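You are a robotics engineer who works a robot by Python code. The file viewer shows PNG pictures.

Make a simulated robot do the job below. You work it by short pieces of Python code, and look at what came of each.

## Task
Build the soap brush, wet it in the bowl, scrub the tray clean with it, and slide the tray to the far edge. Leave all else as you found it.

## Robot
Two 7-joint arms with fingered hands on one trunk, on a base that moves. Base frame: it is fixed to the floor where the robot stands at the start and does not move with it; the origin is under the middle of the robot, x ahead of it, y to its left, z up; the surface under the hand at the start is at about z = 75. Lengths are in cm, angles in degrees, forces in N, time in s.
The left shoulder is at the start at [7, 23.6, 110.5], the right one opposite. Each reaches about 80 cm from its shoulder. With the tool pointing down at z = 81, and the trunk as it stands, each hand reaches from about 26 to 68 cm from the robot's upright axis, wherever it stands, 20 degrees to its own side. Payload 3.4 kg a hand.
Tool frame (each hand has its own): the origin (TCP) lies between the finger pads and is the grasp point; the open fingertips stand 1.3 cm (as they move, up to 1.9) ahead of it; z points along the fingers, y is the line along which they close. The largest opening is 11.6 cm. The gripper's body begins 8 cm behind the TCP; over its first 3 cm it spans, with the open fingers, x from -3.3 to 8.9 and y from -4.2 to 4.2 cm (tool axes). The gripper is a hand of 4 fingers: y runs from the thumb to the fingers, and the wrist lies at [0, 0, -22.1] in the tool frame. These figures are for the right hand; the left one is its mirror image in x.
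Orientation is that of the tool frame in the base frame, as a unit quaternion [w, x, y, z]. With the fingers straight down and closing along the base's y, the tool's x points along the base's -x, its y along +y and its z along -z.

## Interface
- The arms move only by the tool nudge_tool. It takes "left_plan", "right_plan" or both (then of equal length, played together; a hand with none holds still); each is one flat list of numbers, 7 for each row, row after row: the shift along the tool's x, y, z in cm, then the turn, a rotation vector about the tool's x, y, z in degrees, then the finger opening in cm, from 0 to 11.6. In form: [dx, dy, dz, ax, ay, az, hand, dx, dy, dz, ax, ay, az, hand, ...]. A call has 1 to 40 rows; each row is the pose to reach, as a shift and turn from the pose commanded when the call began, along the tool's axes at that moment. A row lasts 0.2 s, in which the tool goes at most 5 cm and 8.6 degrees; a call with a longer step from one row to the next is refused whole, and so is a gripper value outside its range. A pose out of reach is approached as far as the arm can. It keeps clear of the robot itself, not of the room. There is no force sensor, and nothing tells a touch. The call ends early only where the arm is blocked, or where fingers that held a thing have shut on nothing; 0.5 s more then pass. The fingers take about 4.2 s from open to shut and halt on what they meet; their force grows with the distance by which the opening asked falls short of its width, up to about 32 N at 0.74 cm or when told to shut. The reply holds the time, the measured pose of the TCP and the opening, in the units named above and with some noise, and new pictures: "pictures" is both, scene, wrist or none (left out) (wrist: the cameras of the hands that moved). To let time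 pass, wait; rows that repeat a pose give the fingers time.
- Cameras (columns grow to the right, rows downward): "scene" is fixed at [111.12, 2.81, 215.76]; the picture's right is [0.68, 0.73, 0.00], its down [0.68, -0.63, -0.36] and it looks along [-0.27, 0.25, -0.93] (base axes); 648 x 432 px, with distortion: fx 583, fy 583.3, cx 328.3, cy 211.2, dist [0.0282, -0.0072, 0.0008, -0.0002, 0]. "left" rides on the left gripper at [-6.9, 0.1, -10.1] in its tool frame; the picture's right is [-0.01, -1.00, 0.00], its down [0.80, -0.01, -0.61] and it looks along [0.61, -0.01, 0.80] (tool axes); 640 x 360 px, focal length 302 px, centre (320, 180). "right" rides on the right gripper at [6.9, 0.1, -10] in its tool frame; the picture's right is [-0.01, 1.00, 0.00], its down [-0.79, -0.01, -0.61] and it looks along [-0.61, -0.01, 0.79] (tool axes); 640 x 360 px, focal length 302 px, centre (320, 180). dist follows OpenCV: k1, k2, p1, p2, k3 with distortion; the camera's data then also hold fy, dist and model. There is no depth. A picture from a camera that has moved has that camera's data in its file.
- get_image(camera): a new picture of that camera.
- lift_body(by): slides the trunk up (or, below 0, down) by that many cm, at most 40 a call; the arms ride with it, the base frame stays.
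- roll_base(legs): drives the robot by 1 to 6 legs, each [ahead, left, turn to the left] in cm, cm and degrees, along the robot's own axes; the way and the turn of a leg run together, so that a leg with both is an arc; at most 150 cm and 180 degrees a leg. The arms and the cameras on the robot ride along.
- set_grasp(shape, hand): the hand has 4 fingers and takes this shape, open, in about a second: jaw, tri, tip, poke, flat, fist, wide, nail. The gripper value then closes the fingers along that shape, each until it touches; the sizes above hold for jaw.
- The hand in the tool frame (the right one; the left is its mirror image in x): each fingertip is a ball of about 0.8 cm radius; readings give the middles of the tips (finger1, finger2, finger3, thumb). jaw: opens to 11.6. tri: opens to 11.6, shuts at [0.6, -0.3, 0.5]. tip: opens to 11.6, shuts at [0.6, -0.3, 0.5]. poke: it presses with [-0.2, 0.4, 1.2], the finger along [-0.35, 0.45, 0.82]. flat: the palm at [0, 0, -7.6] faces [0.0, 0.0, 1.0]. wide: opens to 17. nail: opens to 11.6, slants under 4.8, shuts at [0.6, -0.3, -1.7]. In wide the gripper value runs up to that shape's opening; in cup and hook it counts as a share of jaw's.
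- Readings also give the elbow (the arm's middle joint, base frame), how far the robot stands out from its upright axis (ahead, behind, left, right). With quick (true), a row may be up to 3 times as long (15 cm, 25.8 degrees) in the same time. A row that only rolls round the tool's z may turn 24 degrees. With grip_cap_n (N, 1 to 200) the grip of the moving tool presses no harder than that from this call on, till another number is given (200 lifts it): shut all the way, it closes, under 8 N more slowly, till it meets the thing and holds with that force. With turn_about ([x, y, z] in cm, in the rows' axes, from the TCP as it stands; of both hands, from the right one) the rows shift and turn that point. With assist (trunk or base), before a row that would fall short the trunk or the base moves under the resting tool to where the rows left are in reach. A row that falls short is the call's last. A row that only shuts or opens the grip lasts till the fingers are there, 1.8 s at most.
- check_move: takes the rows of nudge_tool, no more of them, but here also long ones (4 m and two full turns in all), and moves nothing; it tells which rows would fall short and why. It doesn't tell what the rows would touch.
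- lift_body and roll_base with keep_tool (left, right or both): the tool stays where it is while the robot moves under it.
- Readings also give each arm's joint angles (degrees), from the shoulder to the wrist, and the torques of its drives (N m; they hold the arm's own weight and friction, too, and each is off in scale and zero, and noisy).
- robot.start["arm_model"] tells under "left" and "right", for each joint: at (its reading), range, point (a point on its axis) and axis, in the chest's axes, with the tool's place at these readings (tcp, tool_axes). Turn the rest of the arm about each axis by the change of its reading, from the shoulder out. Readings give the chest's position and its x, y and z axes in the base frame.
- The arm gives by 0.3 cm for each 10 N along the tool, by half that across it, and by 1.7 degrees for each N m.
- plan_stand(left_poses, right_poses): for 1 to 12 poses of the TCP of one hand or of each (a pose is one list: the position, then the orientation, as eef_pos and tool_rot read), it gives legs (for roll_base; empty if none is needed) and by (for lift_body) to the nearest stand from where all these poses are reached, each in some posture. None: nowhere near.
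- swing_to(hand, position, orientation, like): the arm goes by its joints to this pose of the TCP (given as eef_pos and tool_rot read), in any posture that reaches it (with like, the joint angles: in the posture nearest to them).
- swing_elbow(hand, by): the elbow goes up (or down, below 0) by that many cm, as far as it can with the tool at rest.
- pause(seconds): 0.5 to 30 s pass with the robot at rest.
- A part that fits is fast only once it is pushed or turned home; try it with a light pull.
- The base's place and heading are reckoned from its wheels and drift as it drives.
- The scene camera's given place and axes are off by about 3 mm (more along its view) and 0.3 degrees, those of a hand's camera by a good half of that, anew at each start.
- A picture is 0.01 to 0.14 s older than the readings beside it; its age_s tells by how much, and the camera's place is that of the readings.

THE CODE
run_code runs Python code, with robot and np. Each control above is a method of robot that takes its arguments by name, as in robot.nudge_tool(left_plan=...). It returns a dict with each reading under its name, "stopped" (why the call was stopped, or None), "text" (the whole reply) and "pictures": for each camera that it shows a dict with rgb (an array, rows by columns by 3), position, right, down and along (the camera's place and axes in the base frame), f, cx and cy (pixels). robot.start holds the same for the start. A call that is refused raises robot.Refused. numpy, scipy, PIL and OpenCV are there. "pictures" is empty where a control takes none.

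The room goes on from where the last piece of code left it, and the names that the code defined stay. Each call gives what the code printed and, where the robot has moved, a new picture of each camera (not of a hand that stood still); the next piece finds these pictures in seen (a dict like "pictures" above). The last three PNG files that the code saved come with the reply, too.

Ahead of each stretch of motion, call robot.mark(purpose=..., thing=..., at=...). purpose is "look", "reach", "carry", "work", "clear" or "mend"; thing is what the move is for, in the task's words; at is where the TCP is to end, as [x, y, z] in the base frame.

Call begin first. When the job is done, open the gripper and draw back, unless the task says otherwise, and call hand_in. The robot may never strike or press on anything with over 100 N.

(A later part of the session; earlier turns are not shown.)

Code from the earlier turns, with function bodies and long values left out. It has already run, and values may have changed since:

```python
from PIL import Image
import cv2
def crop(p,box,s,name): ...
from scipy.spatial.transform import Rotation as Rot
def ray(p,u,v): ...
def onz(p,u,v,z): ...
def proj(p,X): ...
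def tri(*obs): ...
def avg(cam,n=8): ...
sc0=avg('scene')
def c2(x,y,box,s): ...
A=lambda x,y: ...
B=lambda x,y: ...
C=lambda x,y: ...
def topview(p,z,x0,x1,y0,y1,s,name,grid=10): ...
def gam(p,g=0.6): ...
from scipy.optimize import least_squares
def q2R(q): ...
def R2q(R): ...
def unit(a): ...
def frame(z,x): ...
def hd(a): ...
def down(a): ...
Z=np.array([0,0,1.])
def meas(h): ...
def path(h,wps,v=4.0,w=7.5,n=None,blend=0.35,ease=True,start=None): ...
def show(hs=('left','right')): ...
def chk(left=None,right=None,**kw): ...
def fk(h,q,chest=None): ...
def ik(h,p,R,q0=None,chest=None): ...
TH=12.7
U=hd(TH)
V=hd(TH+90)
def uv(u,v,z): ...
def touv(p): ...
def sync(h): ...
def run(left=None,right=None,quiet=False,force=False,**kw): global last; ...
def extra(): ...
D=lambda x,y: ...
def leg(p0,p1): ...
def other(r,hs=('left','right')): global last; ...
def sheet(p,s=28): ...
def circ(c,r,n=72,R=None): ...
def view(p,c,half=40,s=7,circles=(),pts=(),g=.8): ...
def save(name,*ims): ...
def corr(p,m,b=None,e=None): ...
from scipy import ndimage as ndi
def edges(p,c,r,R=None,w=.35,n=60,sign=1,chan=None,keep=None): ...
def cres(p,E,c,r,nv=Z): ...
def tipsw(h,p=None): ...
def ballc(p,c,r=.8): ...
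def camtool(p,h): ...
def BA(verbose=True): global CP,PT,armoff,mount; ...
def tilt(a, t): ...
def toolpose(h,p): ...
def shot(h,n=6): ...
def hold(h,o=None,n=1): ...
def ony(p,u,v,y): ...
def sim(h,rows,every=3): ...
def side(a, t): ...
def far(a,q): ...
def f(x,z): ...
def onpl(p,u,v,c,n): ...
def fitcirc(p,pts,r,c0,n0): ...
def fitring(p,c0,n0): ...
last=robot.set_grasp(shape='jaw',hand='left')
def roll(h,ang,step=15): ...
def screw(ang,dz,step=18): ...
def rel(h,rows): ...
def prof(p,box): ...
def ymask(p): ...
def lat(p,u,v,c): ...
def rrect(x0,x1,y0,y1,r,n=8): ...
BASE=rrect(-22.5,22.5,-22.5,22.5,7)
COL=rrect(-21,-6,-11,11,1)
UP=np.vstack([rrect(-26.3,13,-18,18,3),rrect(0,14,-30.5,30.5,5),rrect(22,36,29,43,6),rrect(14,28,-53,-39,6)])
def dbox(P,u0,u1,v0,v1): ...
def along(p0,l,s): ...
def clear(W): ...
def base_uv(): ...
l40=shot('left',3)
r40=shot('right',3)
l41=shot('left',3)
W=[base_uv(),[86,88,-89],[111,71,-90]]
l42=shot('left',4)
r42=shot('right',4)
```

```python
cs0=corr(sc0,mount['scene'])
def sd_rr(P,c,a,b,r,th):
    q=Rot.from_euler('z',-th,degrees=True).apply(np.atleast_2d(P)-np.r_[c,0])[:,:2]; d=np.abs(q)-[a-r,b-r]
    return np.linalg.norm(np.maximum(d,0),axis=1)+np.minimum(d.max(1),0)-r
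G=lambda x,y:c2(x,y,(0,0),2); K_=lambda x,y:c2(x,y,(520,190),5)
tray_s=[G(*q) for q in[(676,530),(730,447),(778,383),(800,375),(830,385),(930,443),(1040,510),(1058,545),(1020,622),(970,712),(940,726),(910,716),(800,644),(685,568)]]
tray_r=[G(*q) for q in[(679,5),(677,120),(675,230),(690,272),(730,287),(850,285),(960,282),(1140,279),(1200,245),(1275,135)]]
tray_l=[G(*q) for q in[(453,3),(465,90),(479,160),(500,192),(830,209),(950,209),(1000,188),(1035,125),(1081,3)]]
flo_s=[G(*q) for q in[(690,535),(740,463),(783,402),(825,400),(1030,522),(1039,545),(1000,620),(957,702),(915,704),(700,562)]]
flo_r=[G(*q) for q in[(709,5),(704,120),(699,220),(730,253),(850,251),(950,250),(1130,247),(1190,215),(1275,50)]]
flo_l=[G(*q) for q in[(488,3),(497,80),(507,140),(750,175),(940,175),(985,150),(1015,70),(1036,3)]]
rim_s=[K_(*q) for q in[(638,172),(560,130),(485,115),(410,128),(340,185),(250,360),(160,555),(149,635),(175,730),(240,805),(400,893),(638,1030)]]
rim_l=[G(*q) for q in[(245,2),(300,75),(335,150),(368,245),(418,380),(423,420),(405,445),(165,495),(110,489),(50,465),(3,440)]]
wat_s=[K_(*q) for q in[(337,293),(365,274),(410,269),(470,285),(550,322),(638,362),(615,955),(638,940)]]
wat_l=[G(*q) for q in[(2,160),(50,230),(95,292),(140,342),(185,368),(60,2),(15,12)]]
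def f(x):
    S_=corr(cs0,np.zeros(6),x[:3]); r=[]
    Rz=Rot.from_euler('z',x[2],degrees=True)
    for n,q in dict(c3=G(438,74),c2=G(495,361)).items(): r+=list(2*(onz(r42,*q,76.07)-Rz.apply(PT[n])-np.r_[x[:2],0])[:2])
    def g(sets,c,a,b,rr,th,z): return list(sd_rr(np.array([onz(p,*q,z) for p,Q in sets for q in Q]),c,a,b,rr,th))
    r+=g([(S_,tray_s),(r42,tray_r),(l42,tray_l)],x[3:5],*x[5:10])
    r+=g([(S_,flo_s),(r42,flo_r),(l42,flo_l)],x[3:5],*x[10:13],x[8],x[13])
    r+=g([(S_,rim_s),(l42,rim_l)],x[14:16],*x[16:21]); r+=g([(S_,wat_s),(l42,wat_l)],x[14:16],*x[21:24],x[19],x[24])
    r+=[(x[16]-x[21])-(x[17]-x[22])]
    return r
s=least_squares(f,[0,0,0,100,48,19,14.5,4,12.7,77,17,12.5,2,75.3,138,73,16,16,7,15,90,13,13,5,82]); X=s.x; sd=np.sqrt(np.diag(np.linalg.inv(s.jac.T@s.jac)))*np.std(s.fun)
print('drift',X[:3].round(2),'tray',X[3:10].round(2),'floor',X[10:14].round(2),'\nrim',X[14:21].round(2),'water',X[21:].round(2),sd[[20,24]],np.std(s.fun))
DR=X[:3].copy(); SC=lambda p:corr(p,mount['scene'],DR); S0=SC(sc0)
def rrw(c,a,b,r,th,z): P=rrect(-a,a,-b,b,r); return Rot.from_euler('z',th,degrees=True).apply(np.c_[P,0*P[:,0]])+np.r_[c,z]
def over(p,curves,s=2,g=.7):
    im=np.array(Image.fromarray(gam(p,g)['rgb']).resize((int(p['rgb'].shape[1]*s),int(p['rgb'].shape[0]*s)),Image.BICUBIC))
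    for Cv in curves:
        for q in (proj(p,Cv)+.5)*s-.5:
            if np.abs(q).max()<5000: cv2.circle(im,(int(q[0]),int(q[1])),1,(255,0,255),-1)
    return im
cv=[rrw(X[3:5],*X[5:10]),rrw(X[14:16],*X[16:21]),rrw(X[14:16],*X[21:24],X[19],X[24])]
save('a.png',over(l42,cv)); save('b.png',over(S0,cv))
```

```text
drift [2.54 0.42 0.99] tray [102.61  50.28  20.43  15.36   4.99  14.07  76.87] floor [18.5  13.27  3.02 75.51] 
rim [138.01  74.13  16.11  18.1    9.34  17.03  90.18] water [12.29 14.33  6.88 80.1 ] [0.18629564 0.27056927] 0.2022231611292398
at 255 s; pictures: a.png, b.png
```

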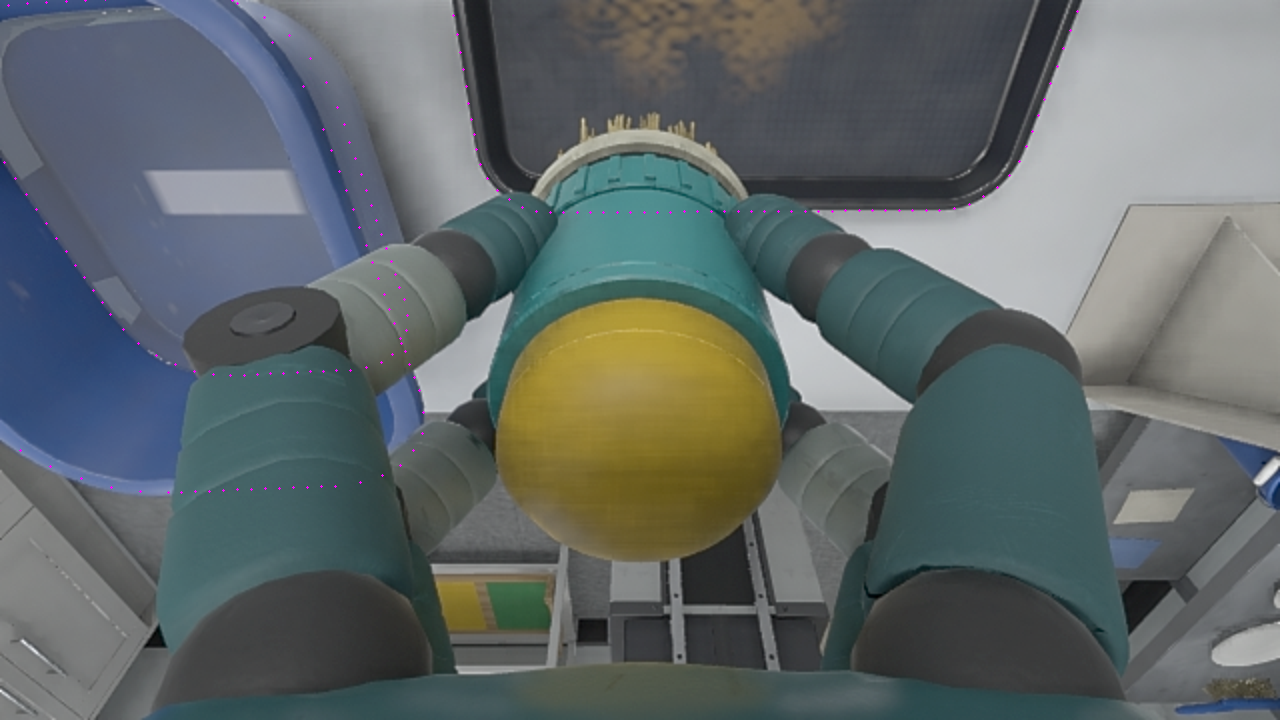

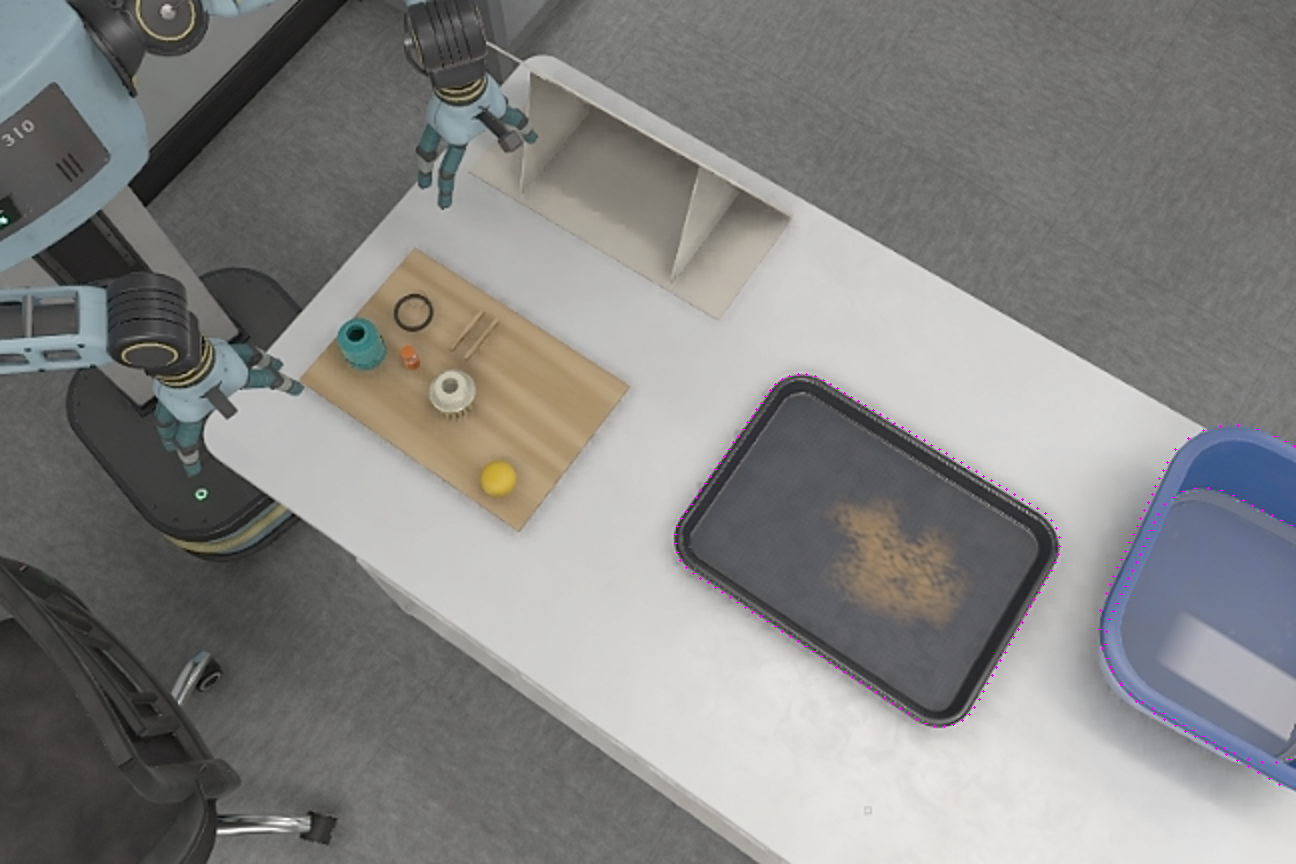

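```python
Rb=down(104); pd=np.array([138.3,72.6,83.3])
robot.mark(purpose='work',thing='soap brush in the bowl',at=list(pd))
rows=path('left',[(pd+[-1,-.6,20],Rb,None),(pd+6*Z,Rb,None),(pd,Rb,None)],v=3.6,blend=.4); rows=rows[:-3]+path('left',[(pd,Rb,None)],v=1.8,start=rows[-4])
sim('left',rows,4)
run(left=rows+[rows[-1]]*5)
l43=shot('left',4); s43=SC(avg('scene',4))
crop(gam(l43,.7),(0,0,640,360),2,'a.png'); save('b.png',view(l43,(320,80),60,6),view(s43,pd,50,7))
```

```text
0 [ 112.3   37.1 -103.2  111.7  -73.4   84.   -18. ] 0.0 [135.6  73.9 136. ]
4 [ 113.    65.4 -109.3  128.9  -81.6   85.3  -27.9] 0.0 [142.8  84.7 132.3]
8 [ 111.3   96.  -112.7  133.8  -92.5   90.3  -51. ] 0.0 [143.5  98.2 126.7]
12 [ 102.8  102.2 -123.9  127.  -105.3   74.7  -61.5] 0.0 [142.5 101.2 125.5]
16 [  97.    93.4 -133.3  118.9 -109.8   58.9  -57.9] 0.0 [143.6  97.6 125.9]
19 [  92.5   86.2 -137.   113.2 -110.9   49.7  -54.5] 0.0 [144.   94.5 125.9]
left pos [138.2   72.63  83.26] err [-0.1   0.03 -0.04] rot err [-0.   0.2 -0.4] open 3.26 
  q [86.8, 86.6, -130.9, 113.7, -111.6, 50.4, -54.3] tq [4.75, 0.61, 4.03, 1.2, -0.03, -0.02, 0.03] elbow [143.94, 95.09, 125.68]
t 262.0 stopped None chest [92.43, 93.57, 127.67]
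at 262 s; pictures: scene, left, a.png, b.png
```

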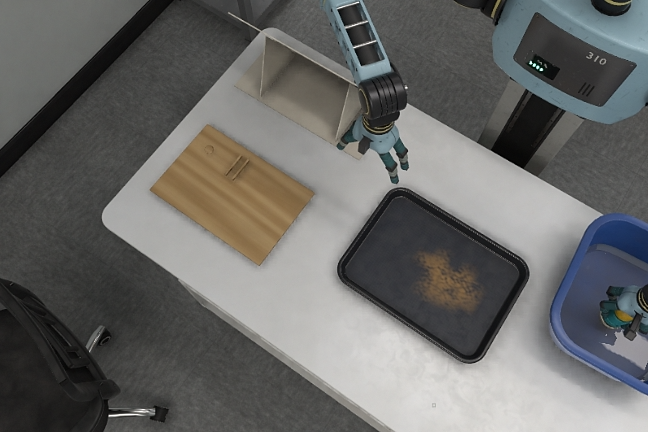

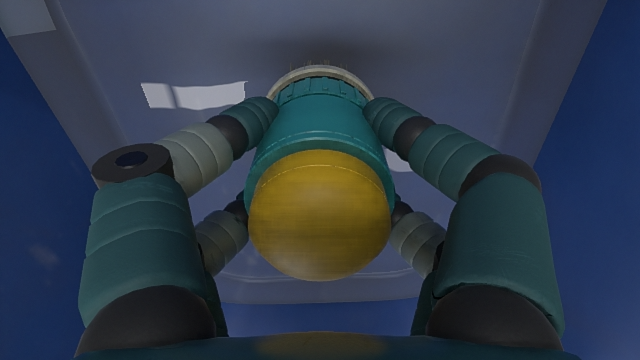

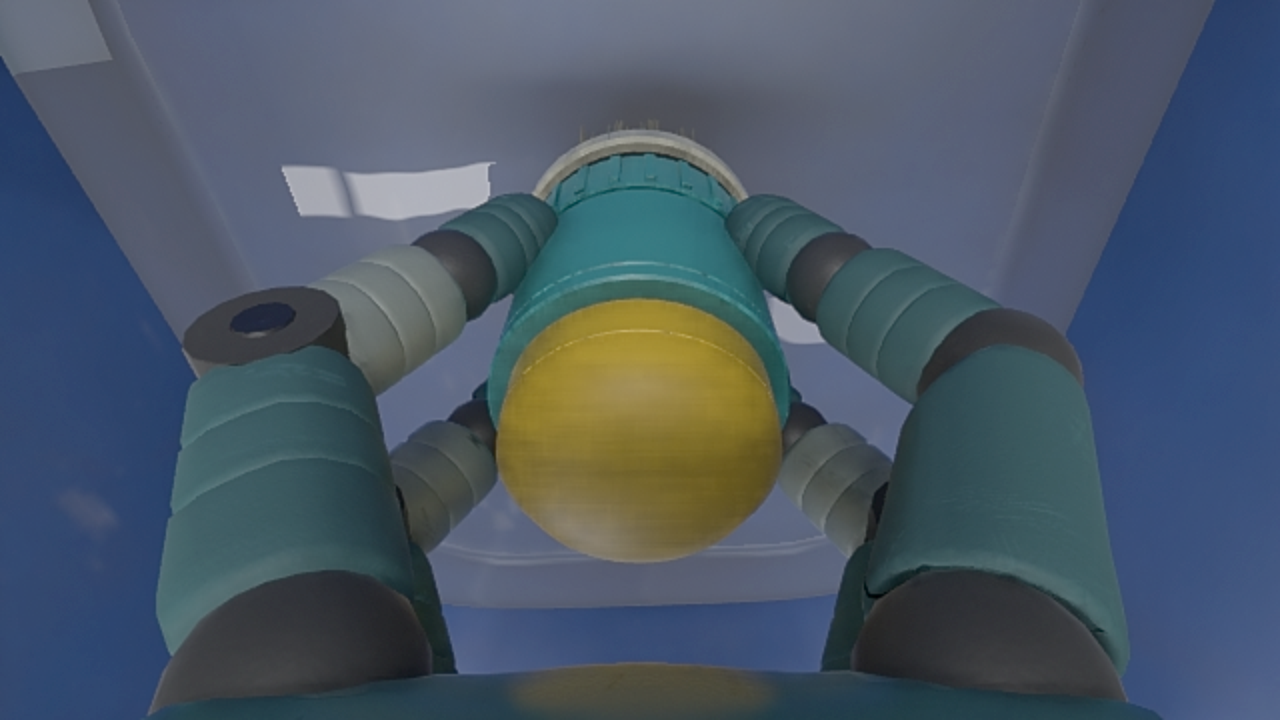

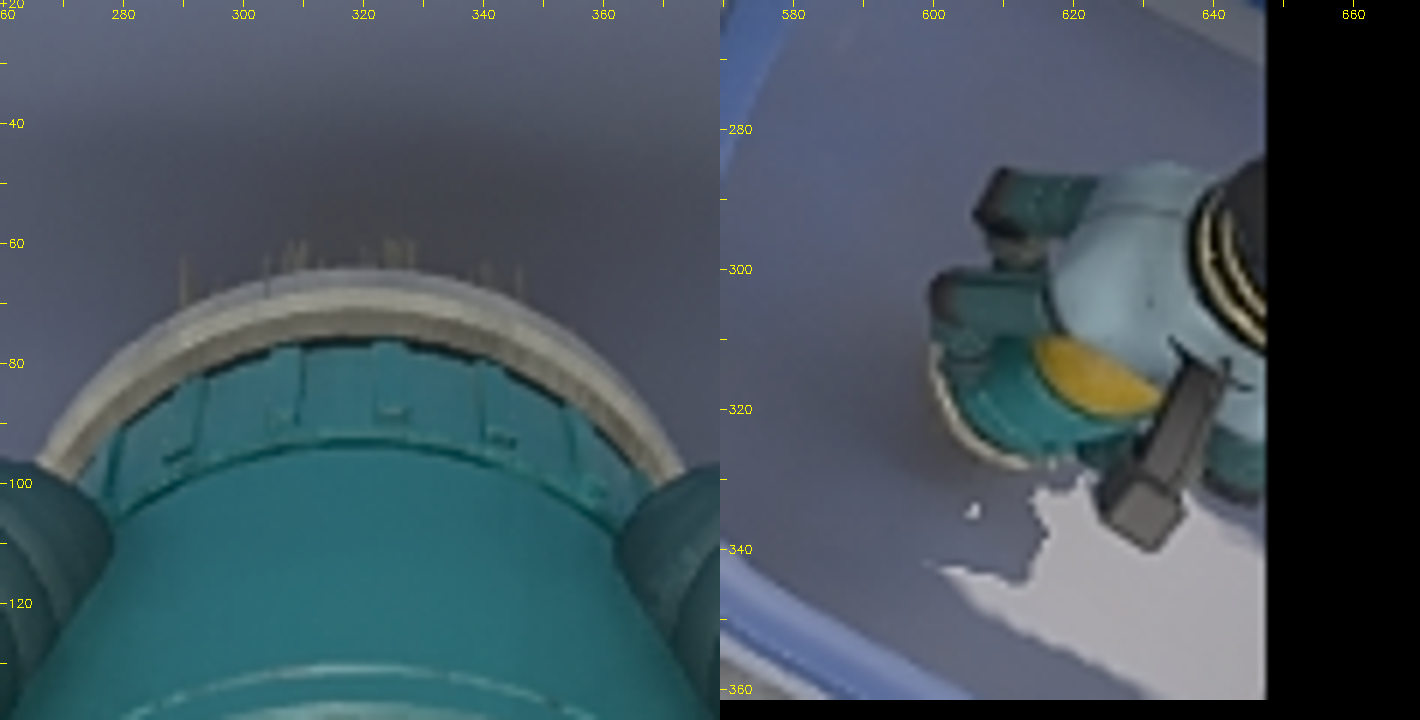

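```python
TC=np.r_[X[3:5],0]; TA=X[8]
def tw(a,b,z): return TC+a*hd(TA)+b*hd(TA+90)+z*Z
def traymap(p,s=24,z=75.5):
    a=np.arange(-22,22,1/s); b=np.arange(17,-17,-1/s); Aa,Bb=np.meshgrid(a,b)
    P=TC+Aa.ravel()[:,None]*hd(TA)+Bb.ravel()[:,None]*hd(TA+90)+z*Z
    m=proj(p,P).reshape(Aa.shape+(2,)).astype(np.float32); return cv2.remap(p['rgb'],m[...,0],m[...,1],cv2.INTER_CUBIC)
def grid(im,s=24):
    im=im.copy()
    for a in range(-20,21,5):
        for b in range(-15,16,5): cv2.drawMarker(im,(int((a+22)*s),int((17-b)*s)),(0,255,0),0,5)
        cv2.putText(im,str(a),(int((a+22)*s)-8,12),0,.45,(255,0,0))
    for b in range(-15,16,5): cv2.putText(im,str(b),(2,int((17-b)*s)+4),0,.45,(255,0,0))
    return im
def dirtim(m,k=8): g=m.astype(float); d=g[...,0]-g[...,2]; return np.dstack([np.clip((d+12)*k,0,255).astype(np.uint8)]*3)
m=traymap(s43,16); save('a.png',grid(m,16),grid(dirtim(m),16))
rows=[(pd+1.5*np.array([np.sin(t),1-np.cos(t),0]),Rb,0) for t in np.linspace(0,2*np.pi,9)[1:]]
rows+=path('left',[(pd+7*Z,None,None)],v=2.2,start=rows[-1]); rows+=[rows[-1]]*6
run(left=rows,quiet=True)
robot.mark(purpose='carry',thing='soap brush',at=list(tw(12,5,82)))
run(left=path('left',[(pd+17.5*Z,None,None),(tw(12,5,99.5),None,None)],v=3.8,blend=.3),right=path('right',[(tw(-14.5,0,94),None,5)],n=14))
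```

```text
left pos [113.03  58.07  99.5 ] err [-0.    0.03  0.  ] rot err [ 0.   0.  -0.4] open 3.26 
  q [89.9, 43.2, -101.3, 118.2, -95.7, 80.0, -13.8] tq [10.82, 0.1, 4.98, 0.58, -0.05, 0.07, 0.0] elbow [138.18, 74.96, 127.42]
right pos [88.64 46.81 94.21] err [0.1  0.06 0.21] rot err [-0.1  0.1 -0. ] open 4.93 
  q [93.9, 38.0, -115.1, 103.3, -92.5, 67.0, 155.1] tq [11.05, 0.46, 6.17, -0.05, 0.03, 0.07, 0.03] elbow [61.69, 55.84, 128.16]
t 270.8 stopped None chest [92.39, 93.56, 127.79]
at 271 s; pictures: scene, right, left, a.png
```

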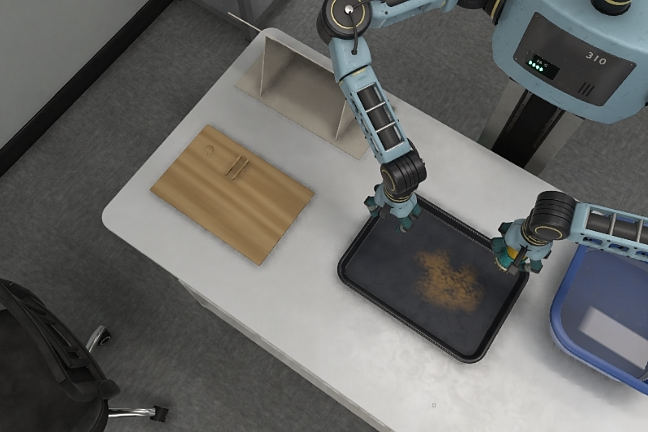

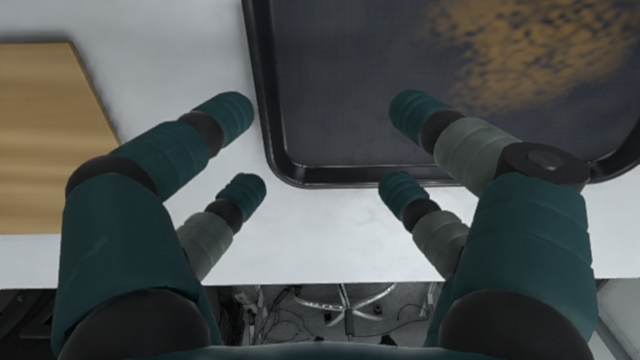

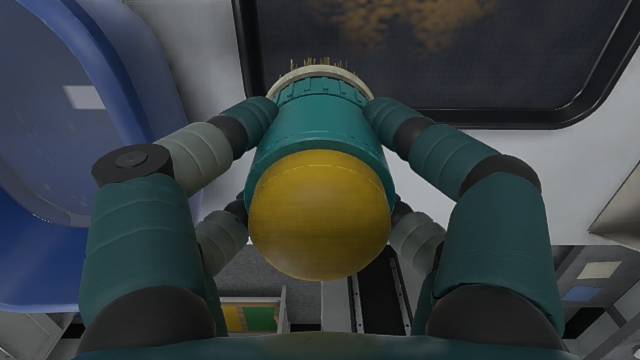

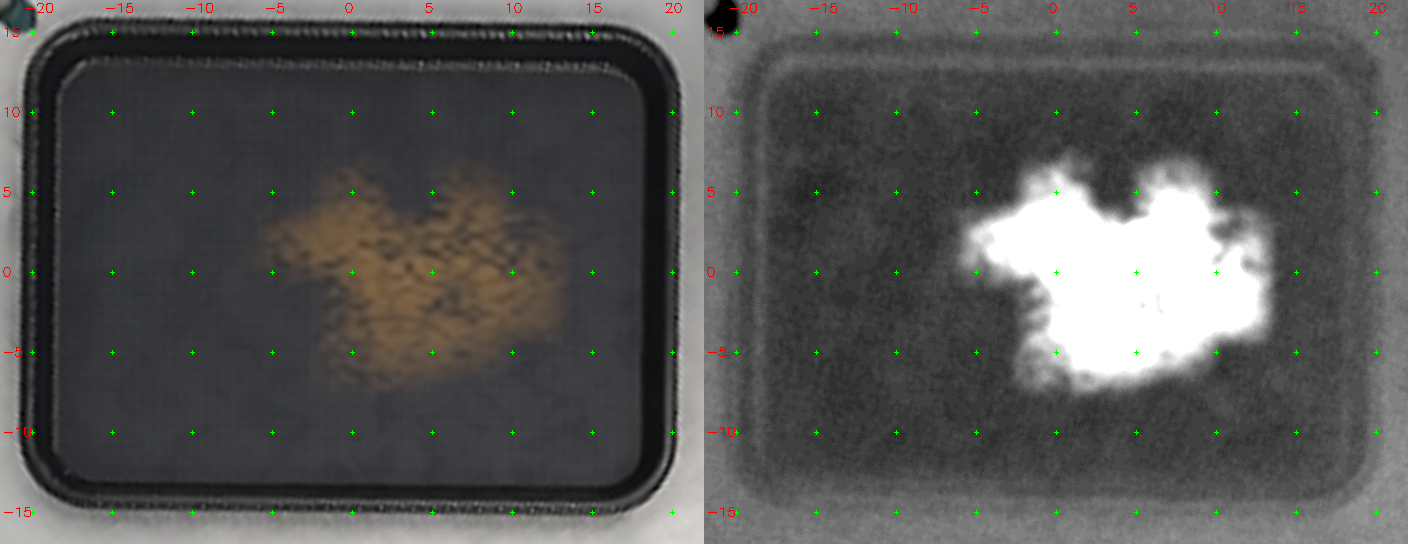

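```python
prh=tw(-19.65,-3,76.9)
robot.mark(purpose='reach',thing='tray',at=list(prh))
other(robot.lift_body(by=-12))
Rh=down(TA+90)
Rr=path('right',[(prh+3*Z,Rh,4.6),(prh,Rh,4.4)],v=1.6); L=path('left',[(tw(11,5.8,82.6),None,None),(tw(11,5.8,81.7),None,None)],n=len(Rr))
run(left=L,right=Rr); print(last['right_fingertips'])
r44=shot('right',3); save('a.png',over(r44,[rrw(X[3:5],*X[5:10]),rrw(X[3:5],*X[10:13],X[8],X[13])]))
tq0=np.array(last['left_joint torques'])
```

```text
[] [92.55, 93.93, -77.1] [49.6, 26.3, 46.8, 45.7]
left pos [112.91  58.24  87.58] err [-0.12  0.12  0.08] rot err [ 0.  -0.  -0.4] open 3.26 
  q [90.9, 43.2, -101.5, 118.4, -94.9, 80.0, -13.6] tq [10.26, -0.6, 4.87, -0.07, -0.01, -0.08, -0.03] elbow [138.19, 75.06, 115.07]
right pos [88.51 46.84 82.09] err [-0.08  0.04  0.08] rot err [-0.1  0.1 -0. ] open 4.93 
  q [94.8, 37.9, -115.5, 103.5, -91.8, 67.0, 155.1] tq [10.77, -0.71, 5.62, -0.54, 0.03, -0.09, 0.04] elbow [61.46, 55.69, 116.27]
t 272.9 stopped None chest [92.46, 93.55, 115.54]
left pos [111.81  58.54  81.67] err [-0.06 -0.04 -0.03] rot err [ 0.  -0.  -0.4] open 3.26 
  q [84.4, 39.7, -105.6, 115.3, -102.6, 74.6, -11.3] tq [10.83, 0.64, 4.83, 0.87, -0.03, -0.02, -0.02] elbow [137.09, 73.97, 112.92]
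right pos [84.17 42.57 76.85] err [-0.11 -0.02 -0.05] rot err [0.2 0.1 0.1] open 4.43 
  q [88.3, 39.9, -117.0, 92.3, -92.7, 62.0, 142.4] tq [11.24, -0.07, 5.9, 0.19, -0.11, -0.04, 0.12] elbow [60.79, 55.87, 113.83]
t 275.2 stopped None chest [92.45, 93.53, 115.54]
[[1.92, 2.92, 0.46], [-1.86, 3.08, 0.46], [-1.92, -3.0, 0.52], [1.87, -2.98, 0.51]]
at 275 s; pictures: scene, right, left, a.png
```

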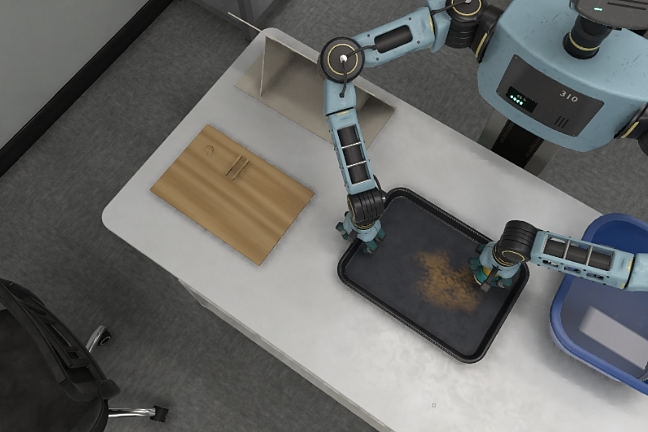

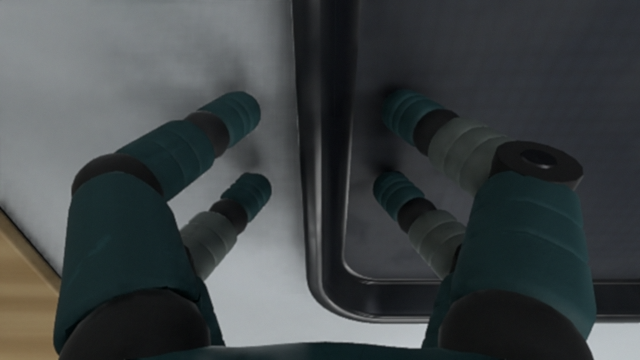

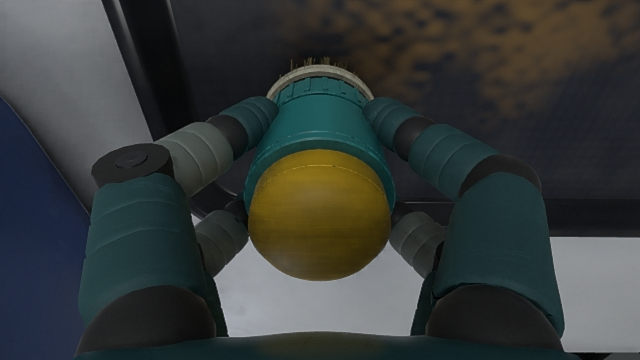

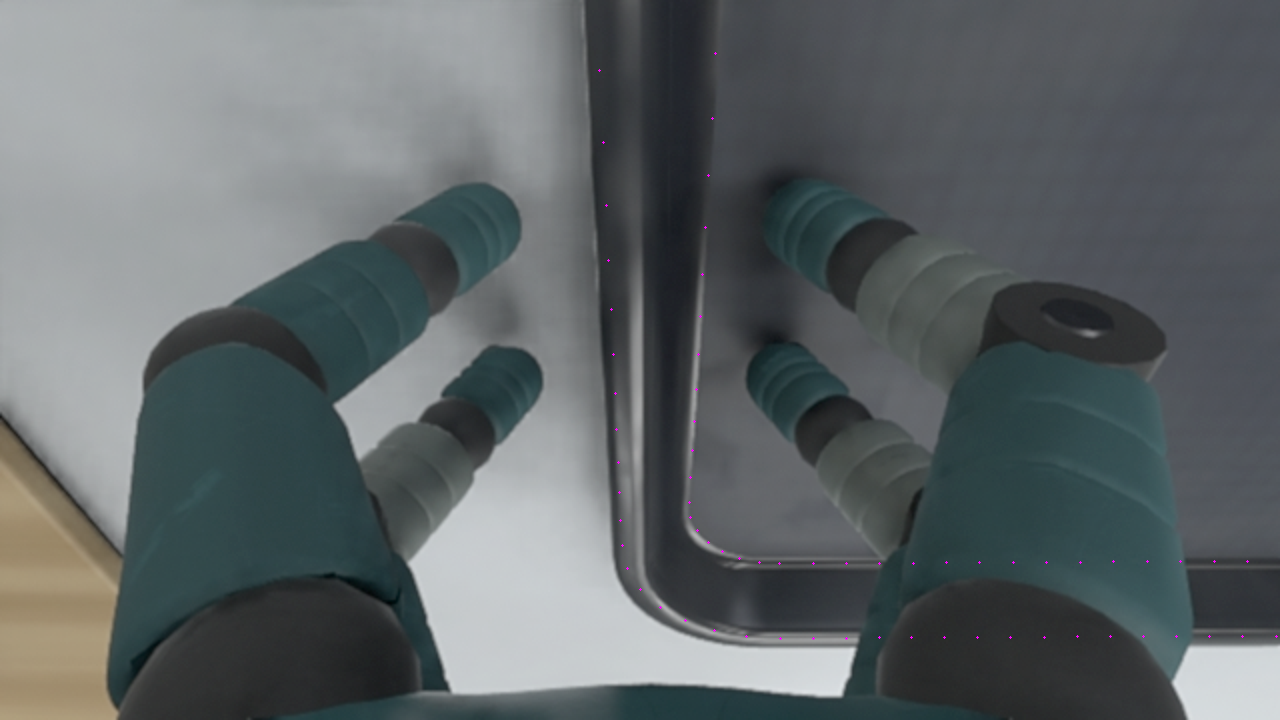

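```python
run(right=hold('right',0),grip_cap_n=14); print(last['right_fingertips'])
robot.mark(purpose='work',thing='tray',at=list(tw(11,5.8,81)))
run(left=path('left',[(tw(11,5.8,80.85),None,None)],v=.35,ease=False)); print(last['left_fingertips'])
def force(h,tq,tq0):
    q=np.array(last[h+'_joint angles']); p0=fk(h,q)[0]; J=np.array([(fk(h,q+np.eye(7)[i]*.1)[0]-p0)/np.radians(.1)/100 for i in range(7)])
    return np.linalg.lstsq(J,np.array(tq)-tq0,rcond=None)[0].round(1)
print('force',force('left',last['left_joint torques'],tq0))
```

```text
right pos [84.21 42.58 76.82] err [-0.07 -0.01 -0.08] rot err [ 0.1 -0.4  0.1] open 0.98 
  q [88.2, 40.1, -116.9, 92.4, -92.6, 61.7, 142.2] tq [11.6, 1.12, 5.49, -0.81, -0.15, 0.2, 0.0] elbow [60.75, 56.09, 113.27]
t 277.4 stopped None chest [92.44, 93.52, 115.54]
[[2.04, 1.17, 0.42], [-1.98, 1.06, 0.43], [-1.92, -1.29, 0.57], [1.91, -1.39, 0.39]]
left pos [111.71  58.58  81.05] err [-0.16  0.    0.2 ] rot err [-0.1  0.1 -0.4] open 3.27 
  q [83.7, 39.4, -106.0, 114.9, -103.5, 74.0, -11.2] tq [9.31, 0.17, 3.48, 0.02, -0.15, 0.06, 0.0] elbow [136.74, 73.96, 112.33]
t 278.7 stopped None chest [92.3, 93.56, 115.51]
[[-1.91, 2.32, 0.42], [1.89, 2.22, 0.41], [1.96, -2.32, 0.36], [-1.9, -2.3, 0.43]]
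force [-0.8 -1.6 -6.4]
at 279 s; pictures: scene, right, left
```

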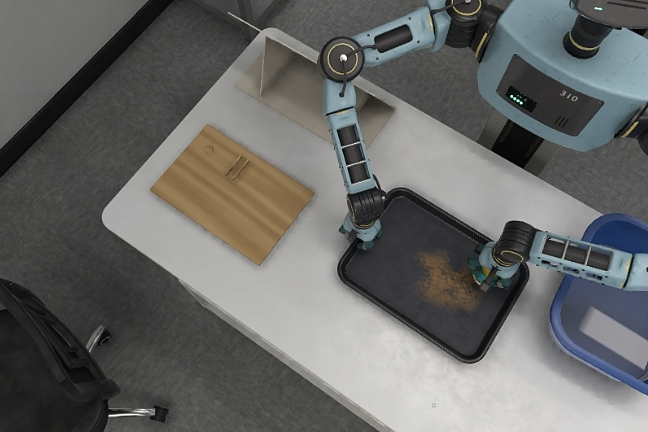

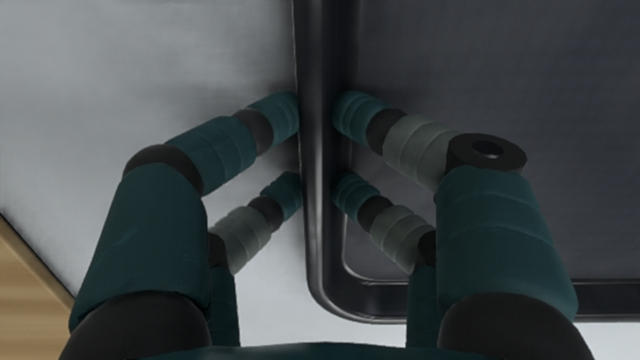

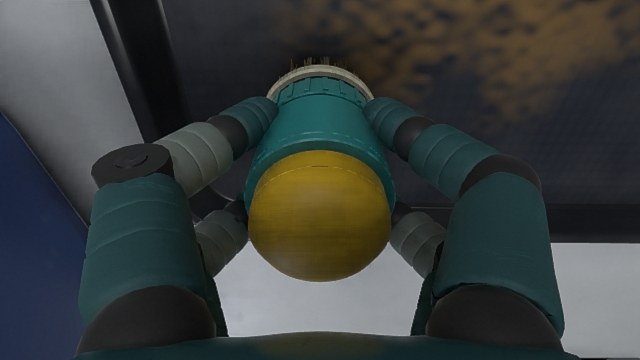

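```python
ZS=80.72
def scrub(pts,v=2.8,z=None):
    rows=path('left',[(tw(a,b,z or ZS),Rb,0) for a,b in pts],v=v,blend=.3)
    rows=[(np.r_[p[:2],z or ZS],R,o) for p,R,o in rows]; print(len(rows),'rows')
    for i in range(0,len(rows),40): run(left=rows[i:i+40],quiet=i+40<len(rows))
def look():
    s_=SC(avg('scene',5)); m=traymap(s_,16); save('a.png',grid(gam({'rgb':m},.7)['rgb'],16),grid(dirtim(m,5),16)); print(last['left_fingertips'],last['right_fingertips']); return s_
scrub([(-2.5,5.8),(-5,3.4),(13,3.4),(13.3,1)])
s45=look()
```

```text
15 rows
left pos [115.16  54.32  81.11] err [-0.11 -0.16  0.39] rot err [-0.2 -0.  -0.4] open 3.27 
  q [83.1, 40.0, -104.0, 105.4, -100.5, 73.6, -21.8] tq [8.91, 0.48, 3.09, -0.31, -0.29, -0.1, -0.04] elbow [137.21, 73.78, 112.4]
t 282.3 stopped None chest [92.36, 93.57, 115.65]
[[-1.91, 2.32, 0.42], [1.89, 2.22, 0.41], [1.96, -2.23, 0.29], [-1.9, -2.3, 0.43]] [[2.04, 1.17, 0.42], [-1.98, 1.06, 0.43], [-1.92, -1.29, 0.57], [1.91, -1.39, 0.39]]
at 282 s; pictures: scene, left, a.png
```

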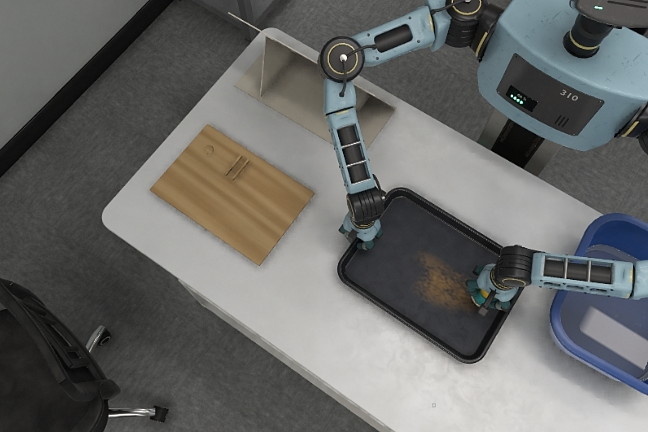

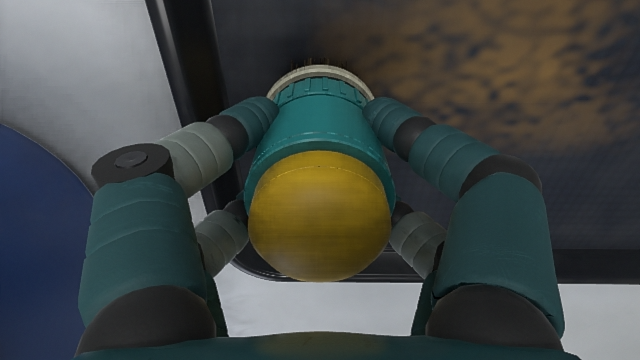

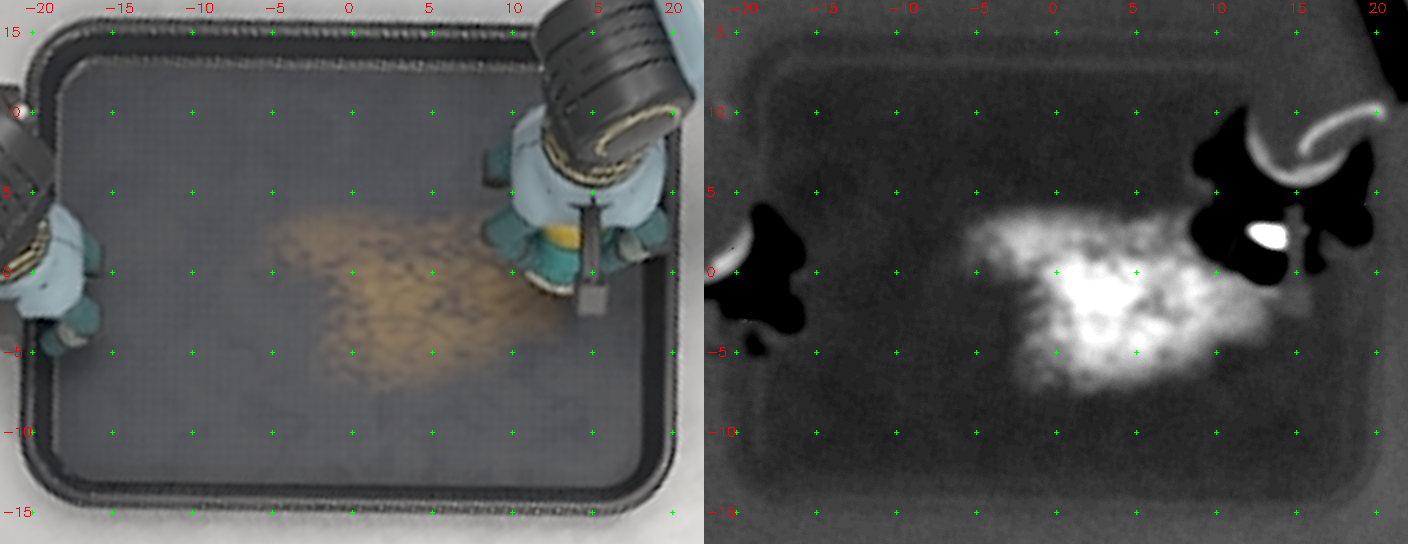

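```python
ZS=80.65
scrub([(-6,1),(-4,-1.4),(13.5,-1.4),(13,-3.7),(-3,-3.7),(-3,-6),(10,-6),(11.5,-4.8),(-3,-4.8),(-3,-2.5),(13.5,-2.5),(13.5,-.2),(-6,-.2),(-6,2.2),(13.5,2.2)])
s46=look()
```

```text
56 rows
left pos [114.97  55.57  81.04] err [-0.2  -0.12  0.39] rot err [-0.1  0.1 -0.2] open 3.34 
  q [83.4, 41.5, -104.5, 108.5, -101.3, 73.6, -20.0] tq [8.68, 2.48, 2.4, -0.06, -0.14, 0.43, -0.02] elbow [137.44, 74.38, 112.49]
t 294.8 stopped None chest [92.2, 93.53, 115.45]
[[-1.91, 2.32, 0.42], [1.89, 2.22, 0.41], [1.96, -2.23, 0.29], [-1.94, -2.45, 0.4]] [[1.9, 1.19, 0.41], [-1.88, 1.15, 0.42], [-1.89, -1.22, 0.51], [1.88, -1.24, 0.4]]
at 295 s; pictures: scene, left, a.png
```

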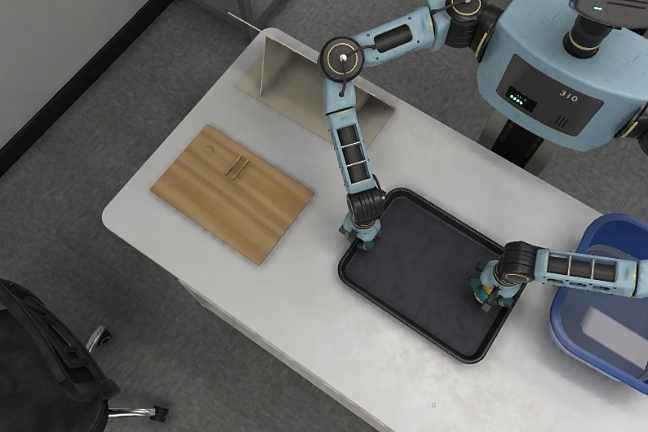

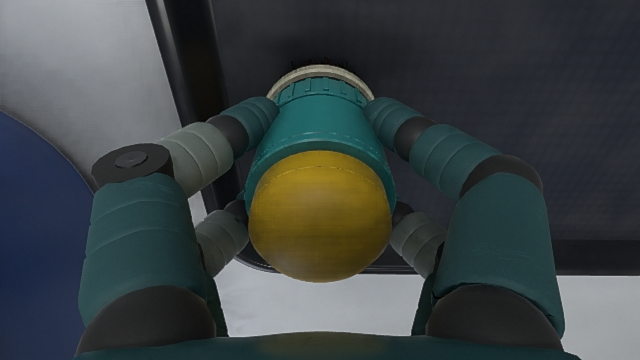

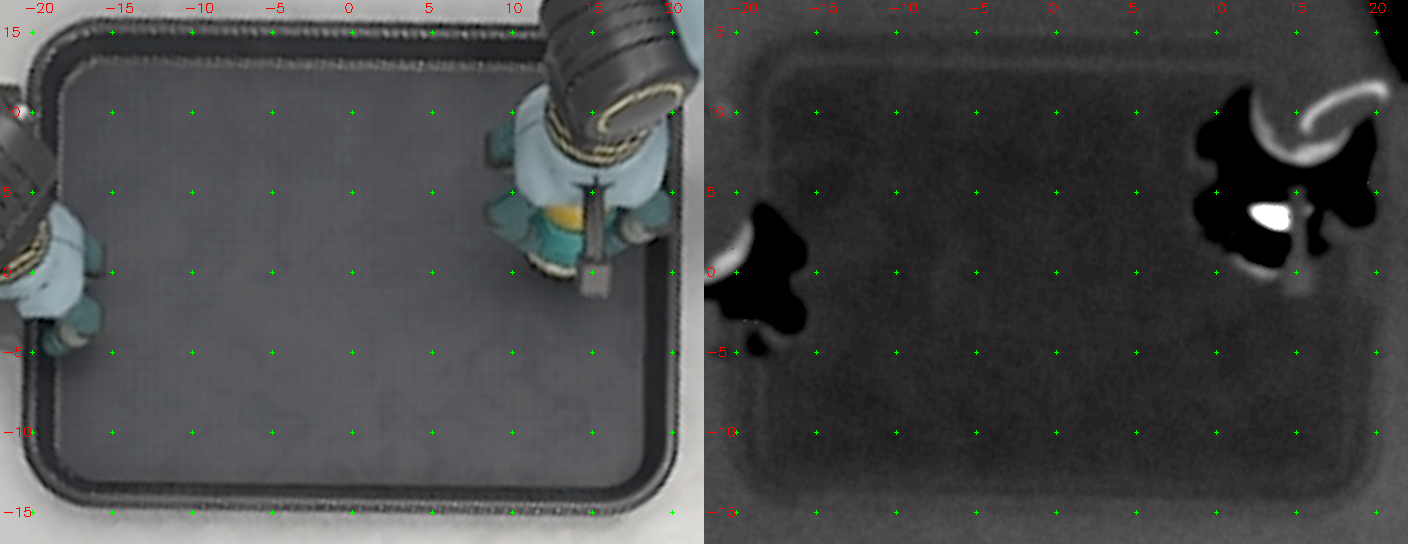

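```python
ps=tw(29,-13,80.7)
robot.mark(purpose='carry',thing='soap brush',at=list(ps))
run(left=path('left',[(tw(13.5,1,86.5),None,None)],v=2.5),quiet=True); l47=shot('left',4)
run(left=path('left',[(tw(22,-10,87.5),None,None),(ps+4*Z,None,None)],v=3.2))
s47=SC(avg('scene',10)); r47=shot('right',5)
def chroma(m): g=ndi.gaussian_filter(m.astype(float),(2,2,0)); d=g[...,0]-g[...,2]; d=d-np.median(d[150:400,250:550]); return np.dstack([np.clip(100+d*14,0,255).astype(np.uint8)]*3)
m=traymap(s47,16); save('a.png',grid(gam({'rgb':m},.7)['rgb'],16),grid(chroma(m),16))
crop(gam(l47,.55),(0,0,640,360),2,'b.png')
```

```text
left pos [133.76  44.67  84.6 ] err [-0.14 -0.05 -0.1 ] rot err [ 0.   0.  -0.1] open 3.31 
  q [85.3, 42.5, -98.7, 68.9, -89.0, 77.5, -62.7] tq [14.2, 0.08, 4.71, -0.17, -0.03, 0.02, -0.03] elbow [137.75, 74.93, 113.25]
t 298.8 stopped None chest [92.32, 93.45, 115.62]
at 299 s; pictures: scene, left, a.png, b.png
```

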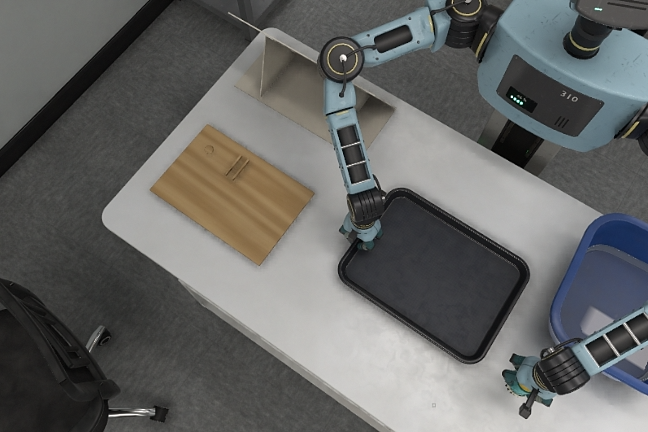

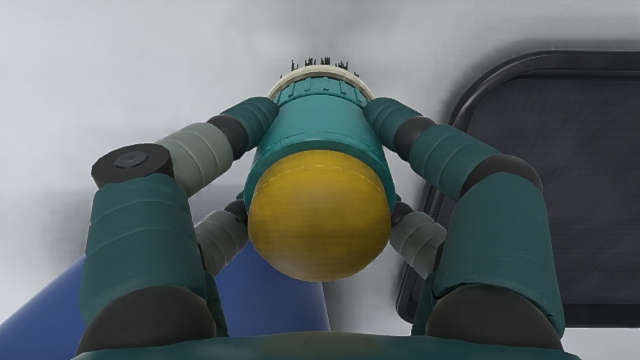

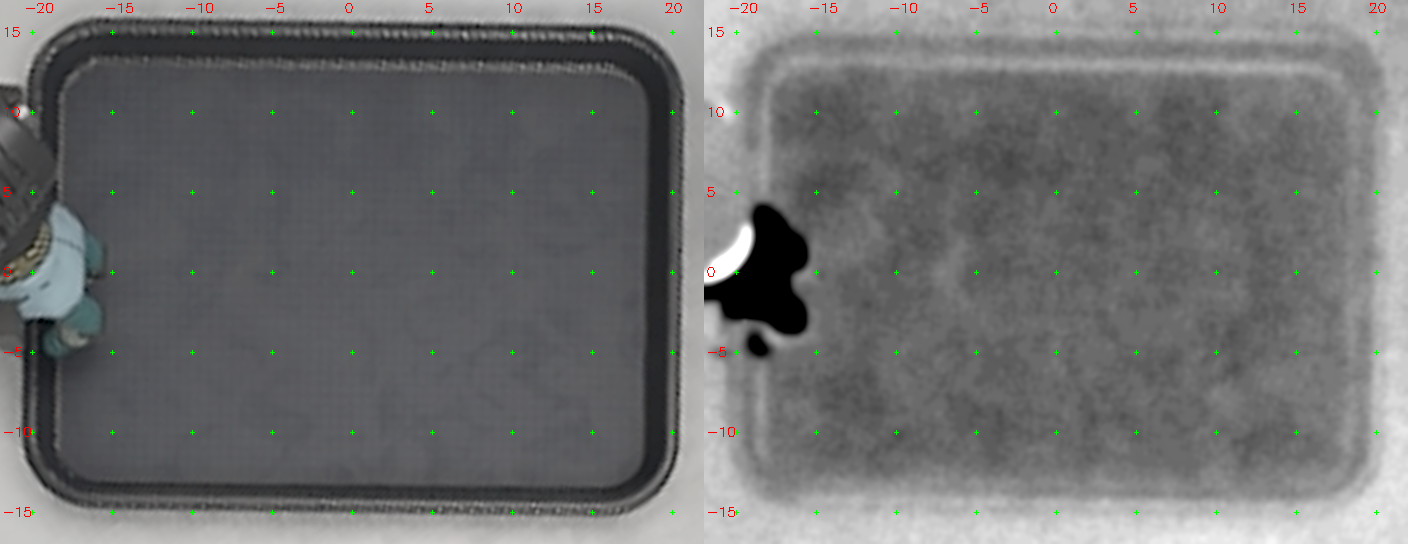

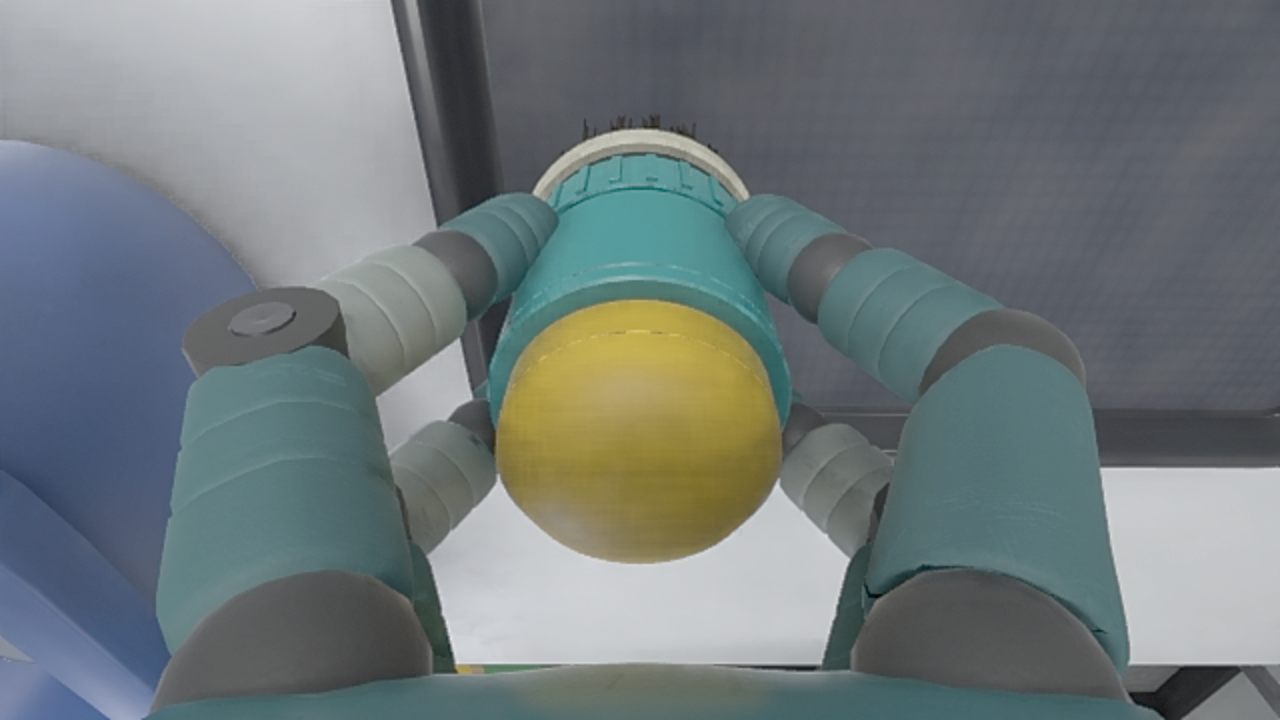

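```python
ps=tw(29,-13,80.65)
run(left=path('left',[(ps+.7*Z,None,None)],v=1.7)+[(ps+.3*Z,Rb,0),(ps,Rb,0)])
robot.mark(purpose='clear',thing='soap brush',at=list(ps+8*Z))
run(left=hold('left',6),right=hold('right',4.4),grip_cap_n=200)
def tot(P): d=np.array(P)-TC; return np.array([d@hd(TA),d@hd(TA+90),P[2]]).round(2)
print('far edge',[tot(onz(r42,*q,75)).tolist() for q in(G(400,464),G(890,452),G(1270,446))],[tot(onz(s47,*q,75)).tolist() for q in((130,245.5),(390,430.5))])
pp=tw(.1,19.6,77.3)
L=path('left',[(ps+8.5*Z,None,7),(tw(10,10,87),None,10.5),(pp+4*Z,None,11.6),(pp,None,11.6)],v=3.4,blend=.25)
Rr=path('right',[(prh+5*Z,None,5),(tw(-24,-3,91),None,8)],v=2.5)
sim('left',L,4); r=chk(left=L,right=Rr); print([tot(p).tolist() for p,_,_ in L[:6]])
```

```text
left pos [133.74  44.71  80.88] err [-0.16 -0.01  0.23] rot err [-0.1 -0.1 -0.1] open 3.36 
  q [81.1, 40.4, -99.3, 65.1, -90.0, 73.3, -64.0] tq [12.14, 0.96, 3.51, -0.28, -0.01, 0.0, -0.01] elbow [137.22, 74.14, 111.69]
t 300.7 stopped None chest [92.27, 93.51, 115.63]
left pos [133.85  44.64  80.51] err [-0.05 -0.08 -0.14] rot err [ 0.2  0.  -0.2] open 6.02 
  q [81.0, 40.2, -99.3, 64.9, -90.0, 73.2, -64.1] tq [13.28, 1.63, 4.49, 0.19, 0.01, -0.01, -0.01] elbow [136.97, 73.8, 111.51]
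right pos [84.25 42.64 76.99] err [-0.03  0.05  0.09] rot err [ 0.1  0.1 -0. ] open 4.46 
  q [88.2, 39.8, -117.0, 92.3, -92.8, 61.9, 142.6] tq [11.22, -0.49, 5.29, -0.64, -0.05, 0.11, 0.01] elbow [60.63, 56.1, 113.54]
t 302.0 stopped None chest [92.33, 93.47, 115.62]
far edge [[-49.31, -37.03, 75.0], [2.2, -36.63, 75.0], [41.35, -36.83, 75.0]] [[-66.76, -36.52, 75.0], [10.59, -37.14, 75.0]]
0 [ 82.2  40.5 -98.9  64.8 -89.4  74.8 -64.4] 0.0 [137.   74.  112.2]
4 [ 89.6  48.  -97.8  85.5 -89.6  81.9 -51.7] 0.0 [139.3  76.5 115.2]
8 [ 89.3  50.1 -99.3 112.1 -94.2  80.9 -26.8] 0.0 [139.8  77.4 115. ]
12 [  86.4   39.7 -101.   126.8 -100.4   81.    -0.9] 0.0 [136.7  73.5 113.7]
16 [  77.6   17.8 -105.7  124.7 -111.1   81.2   21.1] 0.0 [128.2  68.1 109.1]
18 [  73.9   16.2 -110.2  120.4 -116.5   77.6   20.8] 0.0 [127.4  68.4 107.2]
19 rows: every row is in reach
left fingertips at the last pose, as now bent (base frame): [[102.0, 68.4, 76.9], [101.2, 72.1, 76.8], [93.8, 70.3, 76.9], [94.7, 66.6, 76.9]]
right fingertips at the last pose, as now bent (base frame): [[82.5, 44.1, 90.5], [83.4, 40.4, 90.5], [77.6, 38.9, 90.5], [76.7, 42.6, 90.6]]
[[29.0, -13.0, 82.12], [29.0, -13.0, 84.88], [28.91, -12.89, 87.98], [27.57, -11.27, 88.99], [25.5, -8.77, 88.75], [23.43, -6.26, 88.52]]
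at 302 s; pictures: scene, right, left
```

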